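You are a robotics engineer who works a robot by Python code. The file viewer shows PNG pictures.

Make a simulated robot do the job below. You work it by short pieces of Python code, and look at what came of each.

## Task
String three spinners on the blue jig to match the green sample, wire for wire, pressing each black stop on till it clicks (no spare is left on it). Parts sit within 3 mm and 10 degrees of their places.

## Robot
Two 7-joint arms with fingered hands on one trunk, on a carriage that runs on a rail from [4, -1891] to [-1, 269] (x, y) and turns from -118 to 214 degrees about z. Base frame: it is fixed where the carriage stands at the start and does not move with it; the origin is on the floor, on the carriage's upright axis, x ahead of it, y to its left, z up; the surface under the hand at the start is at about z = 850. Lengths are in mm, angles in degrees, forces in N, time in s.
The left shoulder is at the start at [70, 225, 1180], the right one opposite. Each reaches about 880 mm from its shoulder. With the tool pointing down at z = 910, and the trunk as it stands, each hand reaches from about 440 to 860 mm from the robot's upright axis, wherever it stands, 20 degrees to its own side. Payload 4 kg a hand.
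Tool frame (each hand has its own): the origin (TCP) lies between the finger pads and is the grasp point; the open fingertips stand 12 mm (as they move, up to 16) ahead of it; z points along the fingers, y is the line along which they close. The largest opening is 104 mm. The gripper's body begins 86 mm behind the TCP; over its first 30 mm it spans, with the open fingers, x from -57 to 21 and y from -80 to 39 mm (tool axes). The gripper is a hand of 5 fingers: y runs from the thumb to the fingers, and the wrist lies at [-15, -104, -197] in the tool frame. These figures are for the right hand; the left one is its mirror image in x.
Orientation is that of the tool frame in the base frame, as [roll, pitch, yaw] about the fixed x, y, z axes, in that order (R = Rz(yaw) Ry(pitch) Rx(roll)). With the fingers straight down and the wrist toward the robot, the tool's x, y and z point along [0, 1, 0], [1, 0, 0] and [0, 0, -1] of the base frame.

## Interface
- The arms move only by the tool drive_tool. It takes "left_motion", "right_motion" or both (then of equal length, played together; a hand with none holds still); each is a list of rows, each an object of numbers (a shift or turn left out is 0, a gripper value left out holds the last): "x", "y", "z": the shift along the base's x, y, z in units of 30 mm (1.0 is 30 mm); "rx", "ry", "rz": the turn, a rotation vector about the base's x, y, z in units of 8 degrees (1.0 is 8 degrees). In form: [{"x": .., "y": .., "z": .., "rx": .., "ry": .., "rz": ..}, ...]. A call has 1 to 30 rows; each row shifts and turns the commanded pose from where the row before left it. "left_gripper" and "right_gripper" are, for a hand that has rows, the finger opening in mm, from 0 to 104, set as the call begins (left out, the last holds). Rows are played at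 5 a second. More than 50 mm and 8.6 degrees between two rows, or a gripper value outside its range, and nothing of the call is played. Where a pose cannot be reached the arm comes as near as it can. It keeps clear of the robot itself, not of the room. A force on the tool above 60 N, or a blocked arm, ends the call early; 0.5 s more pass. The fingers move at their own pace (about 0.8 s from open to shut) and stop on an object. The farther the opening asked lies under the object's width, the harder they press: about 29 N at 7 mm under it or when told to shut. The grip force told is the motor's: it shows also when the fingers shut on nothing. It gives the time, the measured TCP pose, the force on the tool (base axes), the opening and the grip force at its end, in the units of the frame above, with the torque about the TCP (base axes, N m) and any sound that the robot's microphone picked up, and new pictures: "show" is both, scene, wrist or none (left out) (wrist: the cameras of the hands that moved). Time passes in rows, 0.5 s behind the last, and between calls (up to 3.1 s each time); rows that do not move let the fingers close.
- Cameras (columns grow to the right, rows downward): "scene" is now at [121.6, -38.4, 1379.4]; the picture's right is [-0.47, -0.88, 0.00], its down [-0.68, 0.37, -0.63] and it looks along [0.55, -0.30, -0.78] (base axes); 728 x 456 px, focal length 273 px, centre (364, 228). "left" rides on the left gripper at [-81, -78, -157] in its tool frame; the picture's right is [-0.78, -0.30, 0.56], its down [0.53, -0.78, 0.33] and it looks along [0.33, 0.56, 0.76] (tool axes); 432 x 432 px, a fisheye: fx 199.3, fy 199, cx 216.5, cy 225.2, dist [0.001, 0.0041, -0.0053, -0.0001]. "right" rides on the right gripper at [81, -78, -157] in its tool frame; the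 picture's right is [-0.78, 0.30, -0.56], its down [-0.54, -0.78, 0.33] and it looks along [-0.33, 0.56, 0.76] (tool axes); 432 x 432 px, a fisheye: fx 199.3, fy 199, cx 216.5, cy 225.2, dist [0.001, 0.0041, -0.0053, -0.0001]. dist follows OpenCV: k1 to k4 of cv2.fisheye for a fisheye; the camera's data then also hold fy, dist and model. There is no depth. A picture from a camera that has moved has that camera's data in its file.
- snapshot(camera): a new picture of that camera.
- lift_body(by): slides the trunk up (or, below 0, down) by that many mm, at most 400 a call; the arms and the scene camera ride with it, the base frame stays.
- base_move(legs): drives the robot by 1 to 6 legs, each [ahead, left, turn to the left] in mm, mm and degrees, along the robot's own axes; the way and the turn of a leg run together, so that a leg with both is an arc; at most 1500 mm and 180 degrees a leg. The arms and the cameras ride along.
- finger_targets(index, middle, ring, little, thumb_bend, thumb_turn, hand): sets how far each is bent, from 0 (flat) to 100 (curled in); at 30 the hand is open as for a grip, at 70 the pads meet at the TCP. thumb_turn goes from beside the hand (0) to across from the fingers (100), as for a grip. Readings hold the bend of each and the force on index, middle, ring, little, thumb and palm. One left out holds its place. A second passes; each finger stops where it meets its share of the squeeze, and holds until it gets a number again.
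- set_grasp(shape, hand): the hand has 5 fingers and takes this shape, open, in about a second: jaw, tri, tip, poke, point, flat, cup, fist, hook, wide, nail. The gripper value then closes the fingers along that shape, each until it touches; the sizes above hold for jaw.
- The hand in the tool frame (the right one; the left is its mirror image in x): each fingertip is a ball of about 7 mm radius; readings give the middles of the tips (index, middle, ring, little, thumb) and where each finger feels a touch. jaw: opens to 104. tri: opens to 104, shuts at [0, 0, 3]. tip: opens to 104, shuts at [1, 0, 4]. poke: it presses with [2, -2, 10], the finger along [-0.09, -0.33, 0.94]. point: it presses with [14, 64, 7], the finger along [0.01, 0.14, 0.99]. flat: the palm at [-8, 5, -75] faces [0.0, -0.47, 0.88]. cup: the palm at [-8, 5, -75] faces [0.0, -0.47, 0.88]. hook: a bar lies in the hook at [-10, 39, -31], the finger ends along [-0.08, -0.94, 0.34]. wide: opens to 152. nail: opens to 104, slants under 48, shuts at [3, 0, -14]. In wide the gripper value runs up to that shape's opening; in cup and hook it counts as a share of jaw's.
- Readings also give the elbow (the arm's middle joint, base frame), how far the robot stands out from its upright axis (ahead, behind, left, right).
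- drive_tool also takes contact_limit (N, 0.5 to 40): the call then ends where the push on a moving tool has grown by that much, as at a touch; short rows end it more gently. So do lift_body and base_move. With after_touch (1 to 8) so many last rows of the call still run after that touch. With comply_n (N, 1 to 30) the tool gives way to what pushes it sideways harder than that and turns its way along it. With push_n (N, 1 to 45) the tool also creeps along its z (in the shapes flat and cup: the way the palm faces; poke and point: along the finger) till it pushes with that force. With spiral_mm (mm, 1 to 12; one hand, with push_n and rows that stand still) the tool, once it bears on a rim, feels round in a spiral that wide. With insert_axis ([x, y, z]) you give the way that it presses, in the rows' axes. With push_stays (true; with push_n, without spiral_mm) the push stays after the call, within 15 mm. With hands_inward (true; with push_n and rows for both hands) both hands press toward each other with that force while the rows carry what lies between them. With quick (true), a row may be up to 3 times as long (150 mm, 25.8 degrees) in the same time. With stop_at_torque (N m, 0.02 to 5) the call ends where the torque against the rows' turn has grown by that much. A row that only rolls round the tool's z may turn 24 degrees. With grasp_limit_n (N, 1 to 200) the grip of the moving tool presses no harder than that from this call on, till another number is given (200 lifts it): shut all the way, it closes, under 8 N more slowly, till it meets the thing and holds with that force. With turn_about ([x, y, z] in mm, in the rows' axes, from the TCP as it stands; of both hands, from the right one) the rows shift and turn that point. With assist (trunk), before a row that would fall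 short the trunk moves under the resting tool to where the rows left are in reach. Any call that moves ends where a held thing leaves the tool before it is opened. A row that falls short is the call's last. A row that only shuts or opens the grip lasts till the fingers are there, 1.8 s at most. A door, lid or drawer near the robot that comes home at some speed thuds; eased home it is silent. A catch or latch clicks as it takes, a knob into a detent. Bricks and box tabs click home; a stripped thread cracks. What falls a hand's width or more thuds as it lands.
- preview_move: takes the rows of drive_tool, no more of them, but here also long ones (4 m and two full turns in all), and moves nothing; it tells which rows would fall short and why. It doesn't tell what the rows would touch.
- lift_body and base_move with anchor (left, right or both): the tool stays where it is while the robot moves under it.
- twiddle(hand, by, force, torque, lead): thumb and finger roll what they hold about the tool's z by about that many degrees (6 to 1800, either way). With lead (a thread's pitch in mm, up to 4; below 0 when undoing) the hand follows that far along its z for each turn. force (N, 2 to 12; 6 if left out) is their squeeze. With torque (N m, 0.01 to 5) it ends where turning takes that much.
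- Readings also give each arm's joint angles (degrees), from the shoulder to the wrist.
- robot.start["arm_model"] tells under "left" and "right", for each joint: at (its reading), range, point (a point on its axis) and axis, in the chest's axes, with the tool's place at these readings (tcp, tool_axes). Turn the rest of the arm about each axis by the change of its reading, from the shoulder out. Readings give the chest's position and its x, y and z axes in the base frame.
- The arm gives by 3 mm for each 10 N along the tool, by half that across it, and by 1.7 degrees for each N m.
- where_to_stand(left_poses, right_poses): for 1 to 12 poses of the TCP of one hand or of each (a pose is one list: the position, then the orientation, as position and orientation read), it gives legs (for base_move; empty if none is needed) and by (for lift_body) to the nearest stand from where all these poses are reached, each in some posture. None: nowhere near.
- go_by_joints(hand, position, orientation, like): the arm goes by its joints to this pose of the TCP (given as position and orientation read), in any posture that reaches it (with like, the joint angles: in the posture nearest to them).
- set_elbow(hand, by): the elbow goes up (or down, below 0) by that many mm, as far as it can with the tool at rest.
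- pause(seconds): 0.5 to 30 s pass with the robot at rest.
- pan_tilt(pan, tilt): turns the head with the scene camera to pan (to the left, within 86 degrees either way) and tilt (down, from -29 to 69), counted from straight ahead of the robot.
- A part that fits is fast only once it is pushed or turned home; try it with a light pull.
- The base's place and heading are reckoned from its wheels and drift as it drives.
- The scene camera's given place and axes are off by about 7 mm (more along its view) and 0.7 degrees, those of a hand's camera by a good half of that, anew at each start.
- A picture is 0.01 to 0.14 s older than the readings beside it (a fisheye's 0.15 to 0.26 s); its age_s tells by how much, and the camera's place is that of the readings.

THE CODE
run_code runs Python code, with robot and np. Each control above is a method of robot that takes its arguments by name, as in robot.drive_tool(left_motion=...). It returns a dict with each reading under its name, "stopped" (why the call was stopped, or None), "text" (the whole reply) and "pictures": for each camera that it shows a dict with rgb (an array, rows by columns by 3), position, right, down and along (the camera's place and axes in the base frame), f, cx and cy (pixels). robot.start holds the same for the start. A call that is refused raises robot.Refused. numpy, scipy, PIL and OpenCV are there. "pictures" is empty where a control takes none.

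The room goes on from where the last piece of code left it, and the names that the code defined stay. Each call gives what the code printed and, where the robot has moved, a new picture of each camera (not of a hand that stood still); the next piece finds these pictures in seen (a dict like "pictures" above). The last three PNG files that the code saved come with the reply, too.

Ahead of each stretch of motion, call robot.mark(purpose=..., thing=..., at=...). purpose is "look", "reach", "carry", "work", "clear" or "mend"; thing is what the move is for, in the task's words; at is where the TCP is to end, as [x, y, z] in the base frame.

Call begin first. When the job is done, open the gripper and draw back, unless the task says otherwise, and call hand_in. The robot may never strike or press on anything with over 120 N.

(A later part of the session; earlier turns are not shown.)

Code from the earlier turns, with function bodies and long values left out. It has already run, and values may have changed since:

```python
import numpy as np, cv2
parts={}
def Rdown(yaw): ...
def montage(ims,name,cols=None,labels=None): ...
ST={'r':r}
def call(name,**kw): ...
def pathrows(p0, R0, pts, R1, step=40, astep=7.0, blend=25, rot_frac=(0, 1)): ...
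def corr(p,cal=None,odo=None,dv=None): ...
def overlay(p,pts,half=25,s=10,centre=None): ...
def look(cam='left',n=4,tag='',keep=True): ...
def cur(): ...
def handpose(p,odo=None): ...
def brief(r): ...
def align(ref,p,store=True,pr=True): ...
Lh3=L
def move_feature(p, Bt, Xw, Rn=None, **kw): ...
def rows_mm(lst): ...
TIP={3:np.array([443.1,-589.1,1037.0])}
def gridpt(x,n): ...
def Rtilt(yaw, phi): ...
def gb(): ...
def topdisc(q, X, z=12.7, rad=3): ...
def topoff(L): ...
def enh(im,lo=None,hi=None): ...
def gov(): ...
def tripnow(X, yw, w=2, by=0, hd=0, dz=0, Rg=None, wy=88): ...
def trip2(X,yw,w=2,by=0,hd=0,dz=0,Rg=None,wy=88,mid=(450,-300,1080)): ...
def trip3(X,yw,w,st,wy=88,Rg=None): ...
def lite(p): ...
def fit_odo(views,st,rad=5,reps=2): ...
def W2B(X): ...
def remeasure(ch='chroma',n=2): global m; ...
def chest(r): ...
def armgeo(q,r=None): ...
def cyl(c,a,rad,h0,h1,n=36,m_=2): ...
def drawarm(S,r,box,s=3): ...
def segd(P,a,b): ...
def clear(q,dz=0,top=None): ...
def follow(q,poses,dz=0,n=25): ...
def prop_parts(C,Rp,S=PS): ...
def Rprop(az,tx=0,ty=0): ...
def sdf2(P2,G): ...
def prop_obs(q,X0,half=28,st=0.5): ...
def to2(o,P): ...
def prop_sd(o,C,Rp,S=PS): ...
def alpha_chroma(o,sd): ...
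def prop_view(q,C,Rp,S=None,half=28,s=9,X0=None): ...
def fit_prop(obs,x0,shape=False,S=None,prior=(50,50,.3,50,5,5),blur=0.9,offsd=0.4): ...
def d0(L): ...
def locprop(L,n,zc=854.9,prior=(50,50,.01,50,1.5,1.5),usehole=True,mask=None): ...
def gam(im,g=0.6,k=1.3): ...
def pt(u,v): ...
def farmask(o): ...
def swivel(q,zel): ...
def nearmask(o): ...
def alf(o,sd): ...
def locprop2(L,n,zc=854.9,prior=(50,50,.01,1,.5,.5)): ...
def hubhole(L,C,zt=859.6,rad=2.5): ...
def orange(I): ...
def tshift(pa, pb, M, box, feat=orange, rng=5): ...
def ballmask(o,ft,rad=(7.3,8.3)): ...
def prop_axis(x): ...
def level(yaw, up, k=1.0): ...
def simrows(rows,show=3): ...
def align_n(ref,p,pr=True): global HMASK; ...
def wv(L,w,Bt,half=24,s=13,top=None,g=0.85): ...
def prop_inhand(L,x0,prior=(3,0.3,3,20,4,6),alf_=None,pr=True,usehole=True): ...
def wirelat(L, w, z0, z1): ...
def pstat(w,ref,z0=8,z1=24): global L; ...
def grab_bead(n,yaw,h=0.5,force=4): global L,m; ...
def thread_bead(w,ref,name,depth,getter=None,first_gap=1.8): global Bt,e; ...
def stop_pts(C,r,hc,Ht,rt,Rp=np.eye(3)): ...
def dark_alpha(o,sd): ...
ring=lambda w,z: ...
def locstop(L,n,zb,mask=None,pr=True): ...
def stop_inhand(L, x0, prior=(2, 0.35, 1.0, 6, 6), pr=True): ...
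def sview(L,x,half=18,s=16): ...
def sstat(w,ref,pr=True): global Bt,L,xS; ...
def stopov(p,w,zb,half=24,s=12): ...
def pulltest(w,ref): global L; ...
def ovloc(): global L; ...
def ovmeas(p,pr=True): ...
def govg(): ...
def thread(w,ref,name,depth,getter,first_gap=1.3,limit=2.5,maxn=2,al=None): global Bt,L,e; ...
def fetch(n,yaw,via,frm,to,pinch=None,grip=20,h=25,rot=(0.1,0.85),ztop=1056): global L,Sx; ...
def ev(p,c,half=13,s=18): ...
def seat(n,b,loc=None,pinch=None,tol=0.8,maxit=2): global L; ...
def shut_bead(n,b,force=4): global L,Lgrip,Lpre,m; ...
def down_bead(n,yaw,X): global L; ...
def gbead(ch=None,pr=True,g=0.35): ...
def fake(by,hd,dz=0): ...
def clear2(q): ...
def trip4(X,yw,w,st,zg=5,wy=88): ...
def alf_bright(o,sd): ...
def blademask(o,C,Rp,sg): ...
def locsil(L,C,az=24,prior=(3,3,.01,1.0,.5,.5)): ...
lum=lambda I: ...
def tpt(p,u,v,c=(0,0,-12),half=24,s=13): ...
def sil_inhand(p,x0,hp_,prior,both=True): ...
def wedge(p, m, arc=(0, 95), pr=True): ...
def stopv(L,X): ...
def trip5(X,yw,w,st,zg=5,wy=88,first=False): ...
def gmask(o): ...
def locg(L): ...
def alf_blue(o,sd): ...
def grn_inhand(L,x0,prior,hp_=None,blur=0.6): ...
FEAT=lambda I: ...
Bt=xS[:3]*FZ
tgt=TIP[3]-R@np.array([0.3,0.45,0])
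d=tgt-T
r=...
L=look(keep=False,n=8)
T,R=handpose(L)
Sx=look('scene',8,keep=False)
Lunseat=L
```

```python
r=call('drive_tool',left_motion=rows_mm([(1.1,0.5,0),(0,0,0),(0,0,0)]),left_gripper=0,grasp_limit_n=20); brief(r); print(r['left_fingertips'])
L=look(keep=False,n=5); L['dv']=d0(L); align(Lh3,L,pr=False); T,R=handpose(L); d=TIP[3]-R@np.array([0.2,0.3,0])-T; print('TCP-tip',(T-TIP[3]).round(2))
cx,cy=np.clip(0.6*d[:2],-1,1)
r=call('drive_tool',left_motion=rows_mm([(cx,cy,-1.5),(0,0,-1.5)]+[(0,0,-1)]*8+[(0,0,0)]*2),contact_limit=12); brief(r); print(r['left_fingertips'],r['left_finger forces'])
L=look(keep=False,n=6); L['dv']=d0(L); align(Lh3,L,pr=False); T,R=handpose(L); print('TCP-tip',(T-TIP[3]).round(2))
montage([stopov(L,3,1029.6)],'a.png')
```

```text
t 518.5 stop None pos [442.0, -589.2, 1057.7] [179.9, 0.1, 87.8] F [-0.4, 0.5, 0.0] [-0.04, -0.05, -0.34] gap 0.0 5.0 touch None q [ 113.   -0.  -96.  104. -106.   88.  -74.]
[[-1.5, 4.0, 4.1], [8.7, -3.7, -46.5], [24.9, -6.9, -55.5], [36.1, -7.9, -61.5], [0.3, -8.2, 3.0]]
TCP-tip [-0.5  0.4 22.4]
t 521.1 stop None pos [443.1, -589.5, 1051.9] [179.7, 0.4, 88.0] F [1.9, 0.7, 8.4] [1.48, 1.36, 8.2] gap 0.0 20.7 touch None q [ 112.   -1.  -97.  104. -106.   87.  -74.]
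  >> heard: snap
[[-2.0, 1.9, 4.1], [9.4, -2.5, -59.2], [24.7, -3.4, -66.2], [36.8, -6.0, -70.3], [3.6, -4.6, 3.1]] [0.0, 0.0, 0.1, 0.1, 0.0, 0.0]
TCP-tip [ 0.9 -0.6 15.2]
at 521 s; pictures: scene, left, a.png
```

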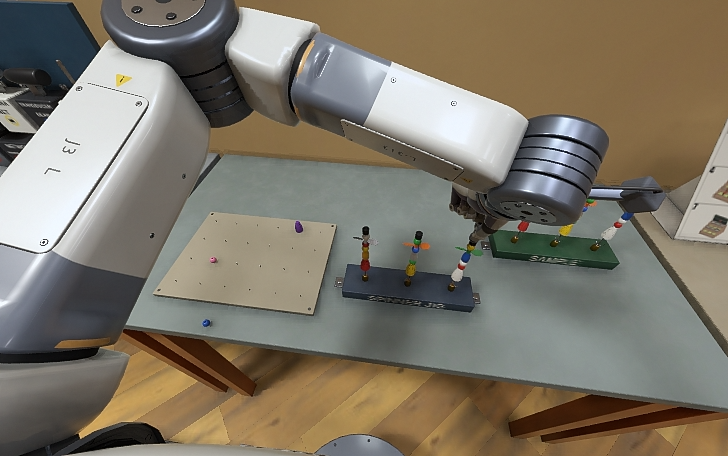

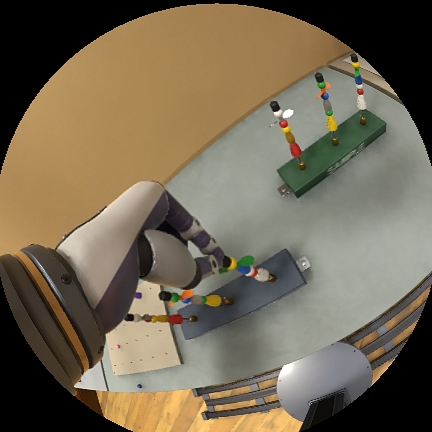

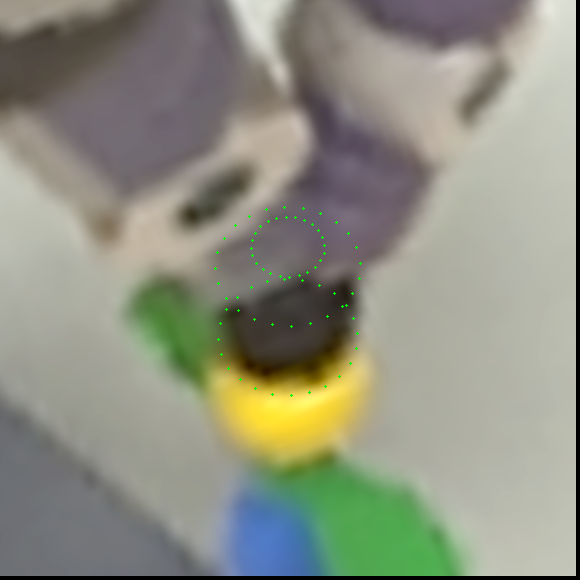

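```python
r=call('drive_tool',left_motion=rows_mm([(0,0,4),(0,0,4)]),grasp_limit_n=6); brief(r)
r=call('drive_tool',left_motion=rows_mm([(0,0,0)]*3),left_gripper=20); brief(r)
L=look(keep=False,n=6); L['dv']=d0(L); align(Lh3,L,pr=False); T,R=handpose(L); print('TCP-tip',(T-TIP[3]).round(2))
montage([stopov(Lunseat,3,1029.6),stopov(L,3,1029.6)],'c.png')
pulltest(3,Lh3)
```

```text
t 522.0 stop None pos [443.3, -588.9, 1055.1] [179.9, 0.2, 87.8] F [0.3, 0.8, 0.1] None gap 0.0 7.0 touch None q [ 112.   -1.  -96.  104. -106.   87.  -74.]
t 523.6 stop None pos [443.4, -589.1, 1055.1] [179.9, 0.2, 87.8] F [0.0, -1.0, -0.3] [0.19, 0.02, 0.18] gap 20.0 0.1 touch None q [ 112.   -1.  -96.  104. -106.   87.  -74.]
TCP-tip [ 0.3 -0.3 19.9]
t 524.8 stop None pos [442.1, -588.7, 1038.7] [179.9, 0.1, 87.8] F [-0.4, -0.1, 0.1] None gap 20.0 0.1 touch None q [ 111.   -1.  -98.  105. -107.   86.  -73.]
t 526.5 stop None pos [442.1, -588.7, 1038.6] [179.9, 0.1, 87.8] F [0.2, -0.9, -0.5] [0.09, 0.06, 0.05] gap 7.5 6.2 touch [[0.3, 6.0, 3.4], None, None, None, [-1.0, -6.4, 1.8]] q [ 111.   -1.  -98.  105. -108.   87.  -73.]
[5.5, 0.0, 0.0, 0.1, 5.2, 0.0]
t 527.9 stop None pos [441.9, -589.8, 1041.0] [-180.0, 0.1, 87.8] F [-1.4, 1.6, -3.7] [-0.23, 1.32, -3.59] gap 7.0 6.0 touch [[-1.1, 5.0, 4.4], None, None, None, [-1.0, -7.8, 3.0]] q [ 111.   -1.  -98.  105. -107.   87.  -73.]
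[4.4, 0.0, 0.1, 0.0, 4.8, 0.0]
hand rose [ 0.5 -0.3  1.5]
at 528 s; pictures: scene, left, c.png, a.png
```

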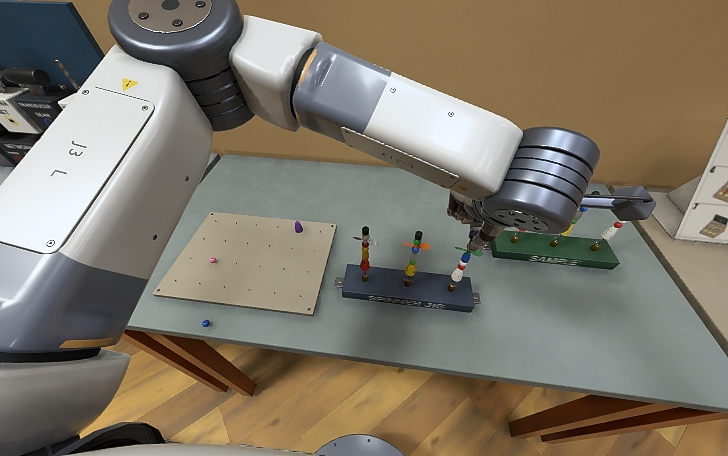

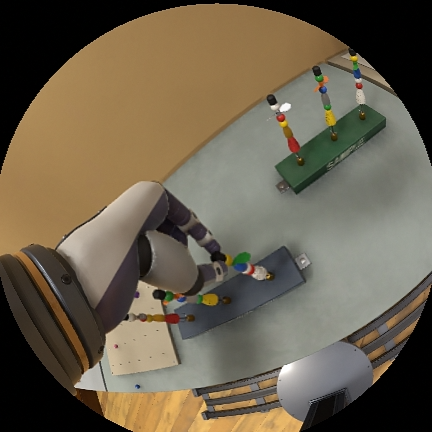

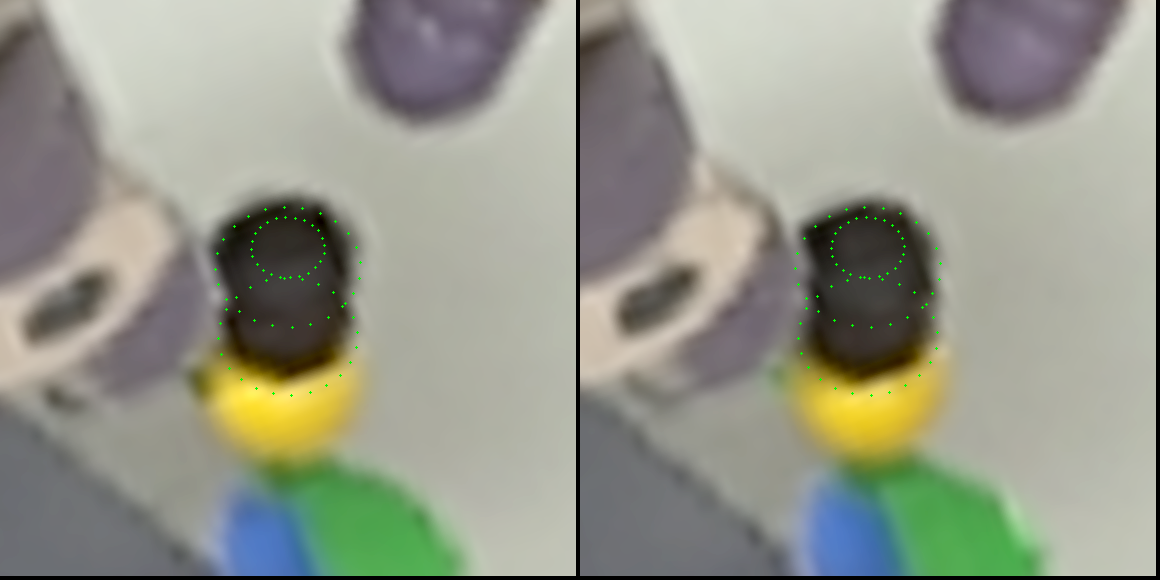

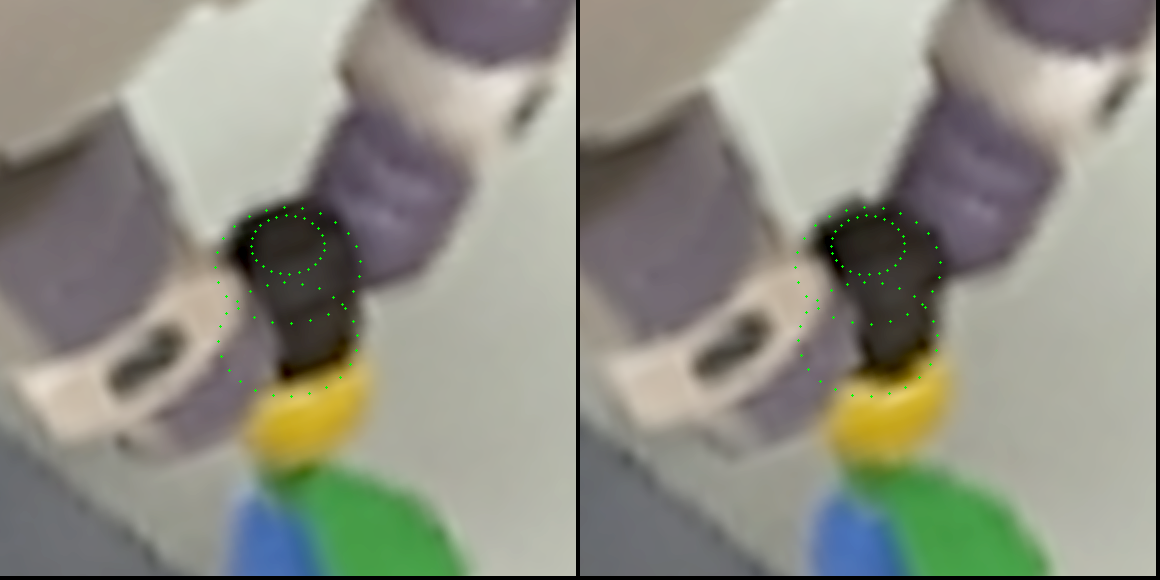

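```python
p0,R0=cur(); p1=p0+[0,0,50]; END=np.array([455,-400,1190.])
r0=rows_mm([(0,0,-1.5),(0,0,0),(0,0,9),(0,0,18),(0,0,24.5)])
rest=pathrows(p1,R0,[p1+[3,20,55],END],Rdown(90),45,blend=45)
s=robot.preview_move(left_motion=r0+rest).get('left hand would fall short'); assert not s,s
robot.mark(purpose='clear',thing='finished spinners',at=list(END))
r=call('drive_tool',left_motion=r0,left_gripper=24); brief(r); assert not r['stopped']
Lend=look(keep=False,n=4)
r=call('drive_tool',left_motion=rest+rows_mm([(0,0,0)]*2),left_gripper=100); brief(r)
S=look('scene',12,keep=False); L=look(keep=False,n=8); Rr=look('right',8,keep=False)
print({k:np.round(v,1).tolist() for k,v in TIP.items()})
im=np.clip(S['rgb'],0,255).astype(np.uint8)
cv2.imwrite('a.png',cv2.resize(im[175:320,330:665],None,fx=5,fy=5,interpolation=cv2.INTER_CUBIC)[...,::-1])
```

```text
t 529.3 stop None pos [440.0, -589.0, 1092.6] [179.8, 0.0, 87.9] F [0.0, 0.5, -0.3] None gap 26.8 0.1 touch None q [ 116.    0.  -93.  103. -102.   89.  -77.]
t 531.4 stop None pos [453.9, -400.6, 1194.0] [179.7, 0.2, 89.7] F [-0.5, 0.1, 0.4] [0.08, 0.26, -0.5] gap 94.4 0.0 touch None q [122.  33. -84. 118. -93.  95. -94.]
{3: [442.3, -589.5, 1037.0], 2: [441.8, -499.4, 1037.0], 1: [441.5, -409.5, 1037.0]}
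at 531 s; pictures: scene, left, a.png
```

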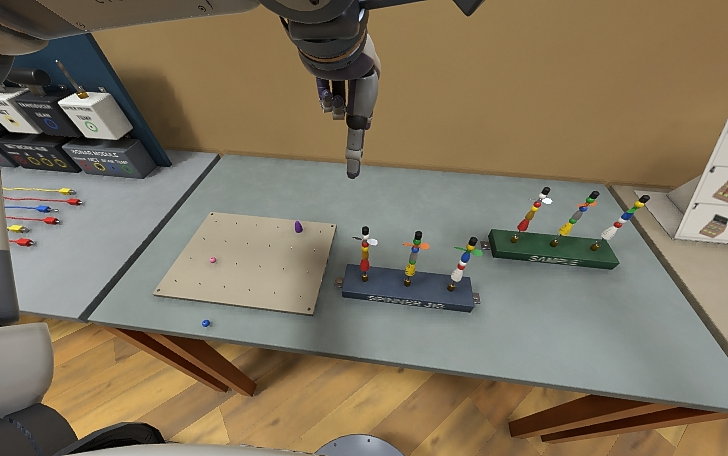

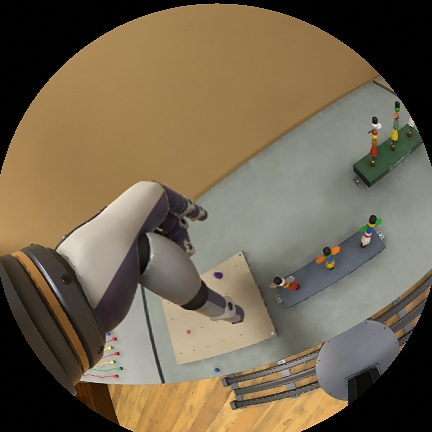

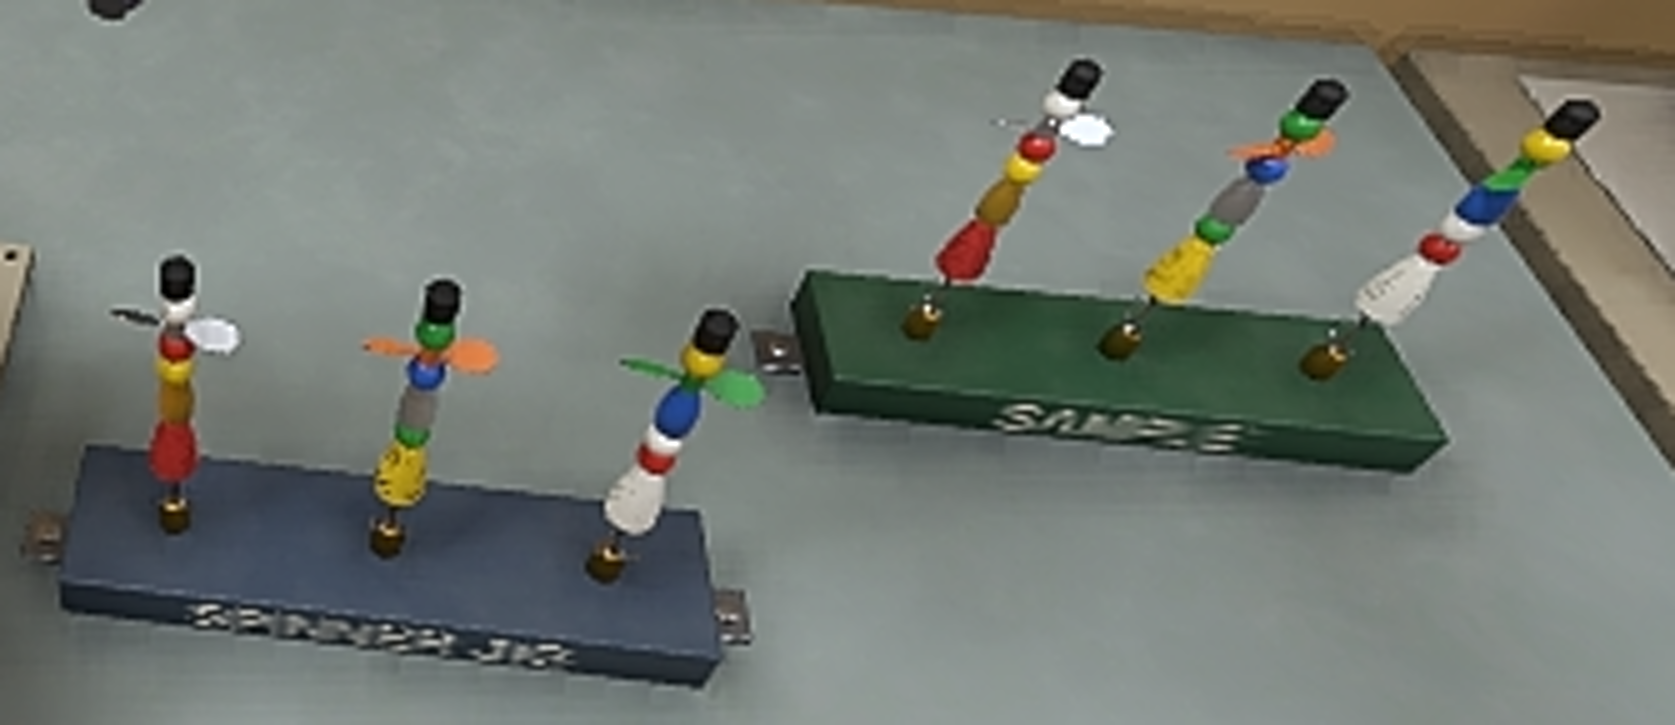

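```python
q=corr(S)
ims=[overlay(S,[(np.r_[TIP[w][:2],1043],3)],85,3,centre=np.r_[TIP[w][:2],975]) for w in (1,2,3)]
montage(ims,'a.png')
montage([overlay(S,[(parts[k],9)],25,8,centre=parts[k]) for k in('body_pur','pink','blu2')]+[stopov(S,w,1029.6,half=25,s=8) for w in (1,)],'b.png')
montage([stopov(S,w,1029.6,half=25,s=9) for w in (1,2,3)],'c.png')
r=ST['r']; print(r['left_finger_gap'],r['right_finger_gap'],r['left_position'],r['right_position'])
```

```text
94.4 103.3 [453.9, -400.6, 1194.0] [399.0, -930.5, 1260.5]
at 531 s; pictures: a.png, b.png, c.png
```

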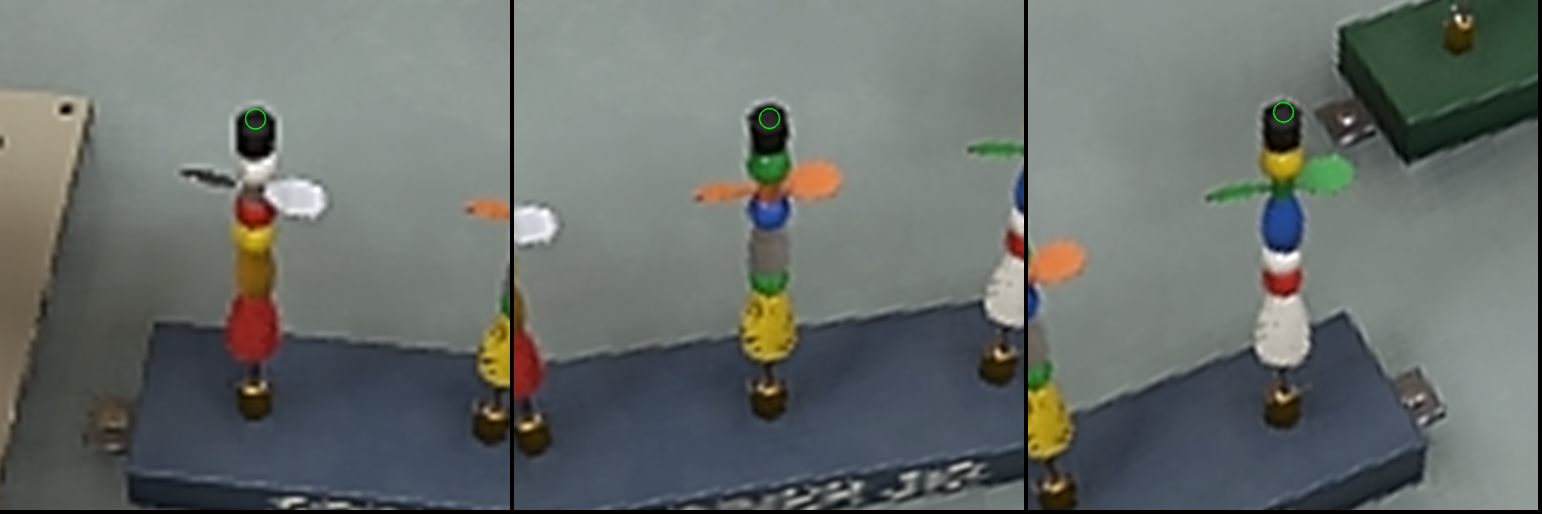

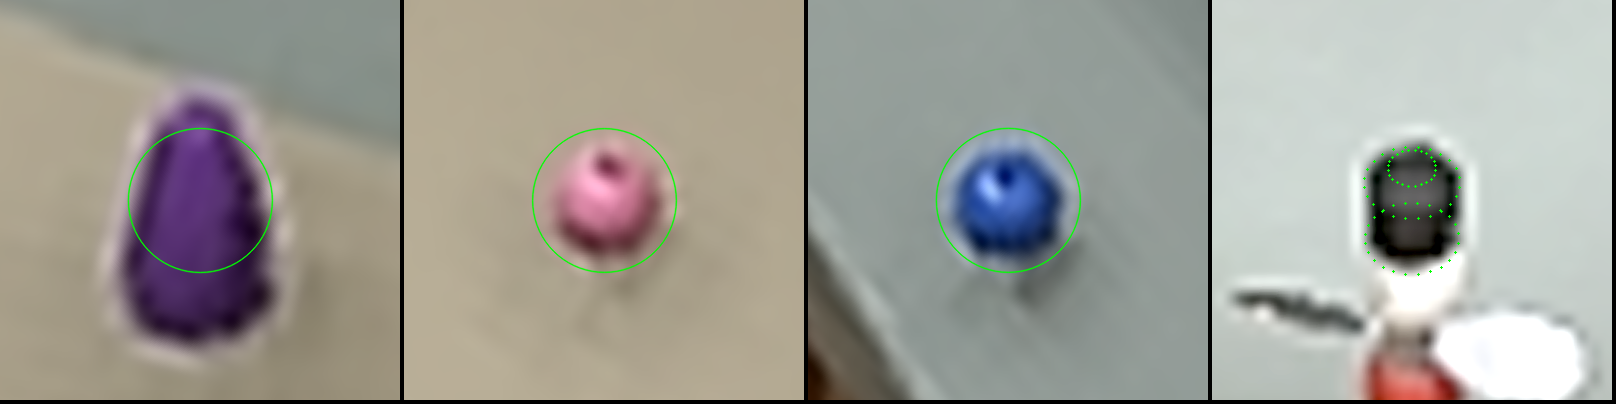

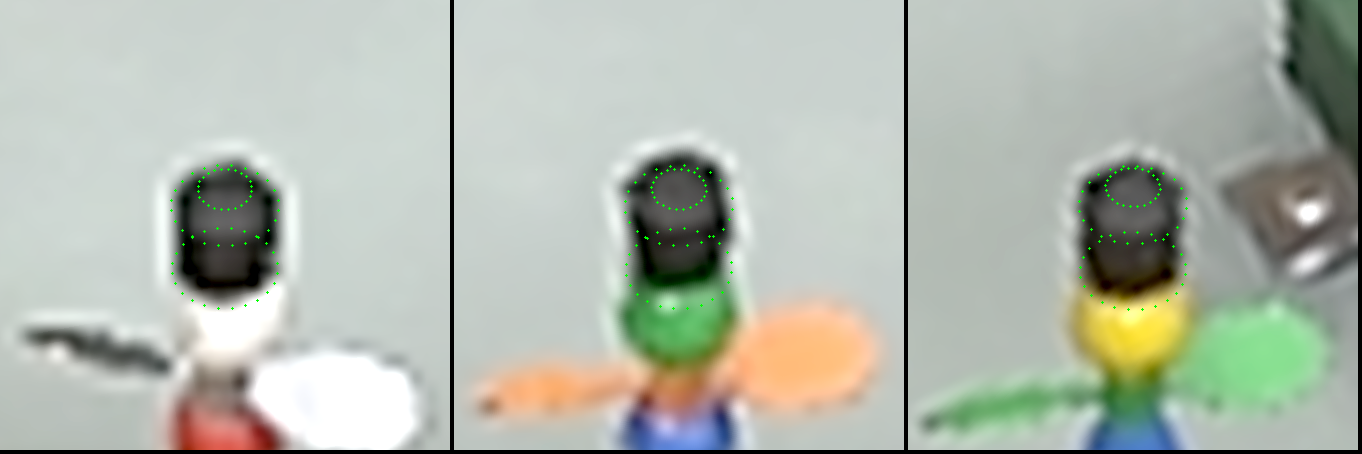

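Request:
hand_in()

```text
Handed in.
```

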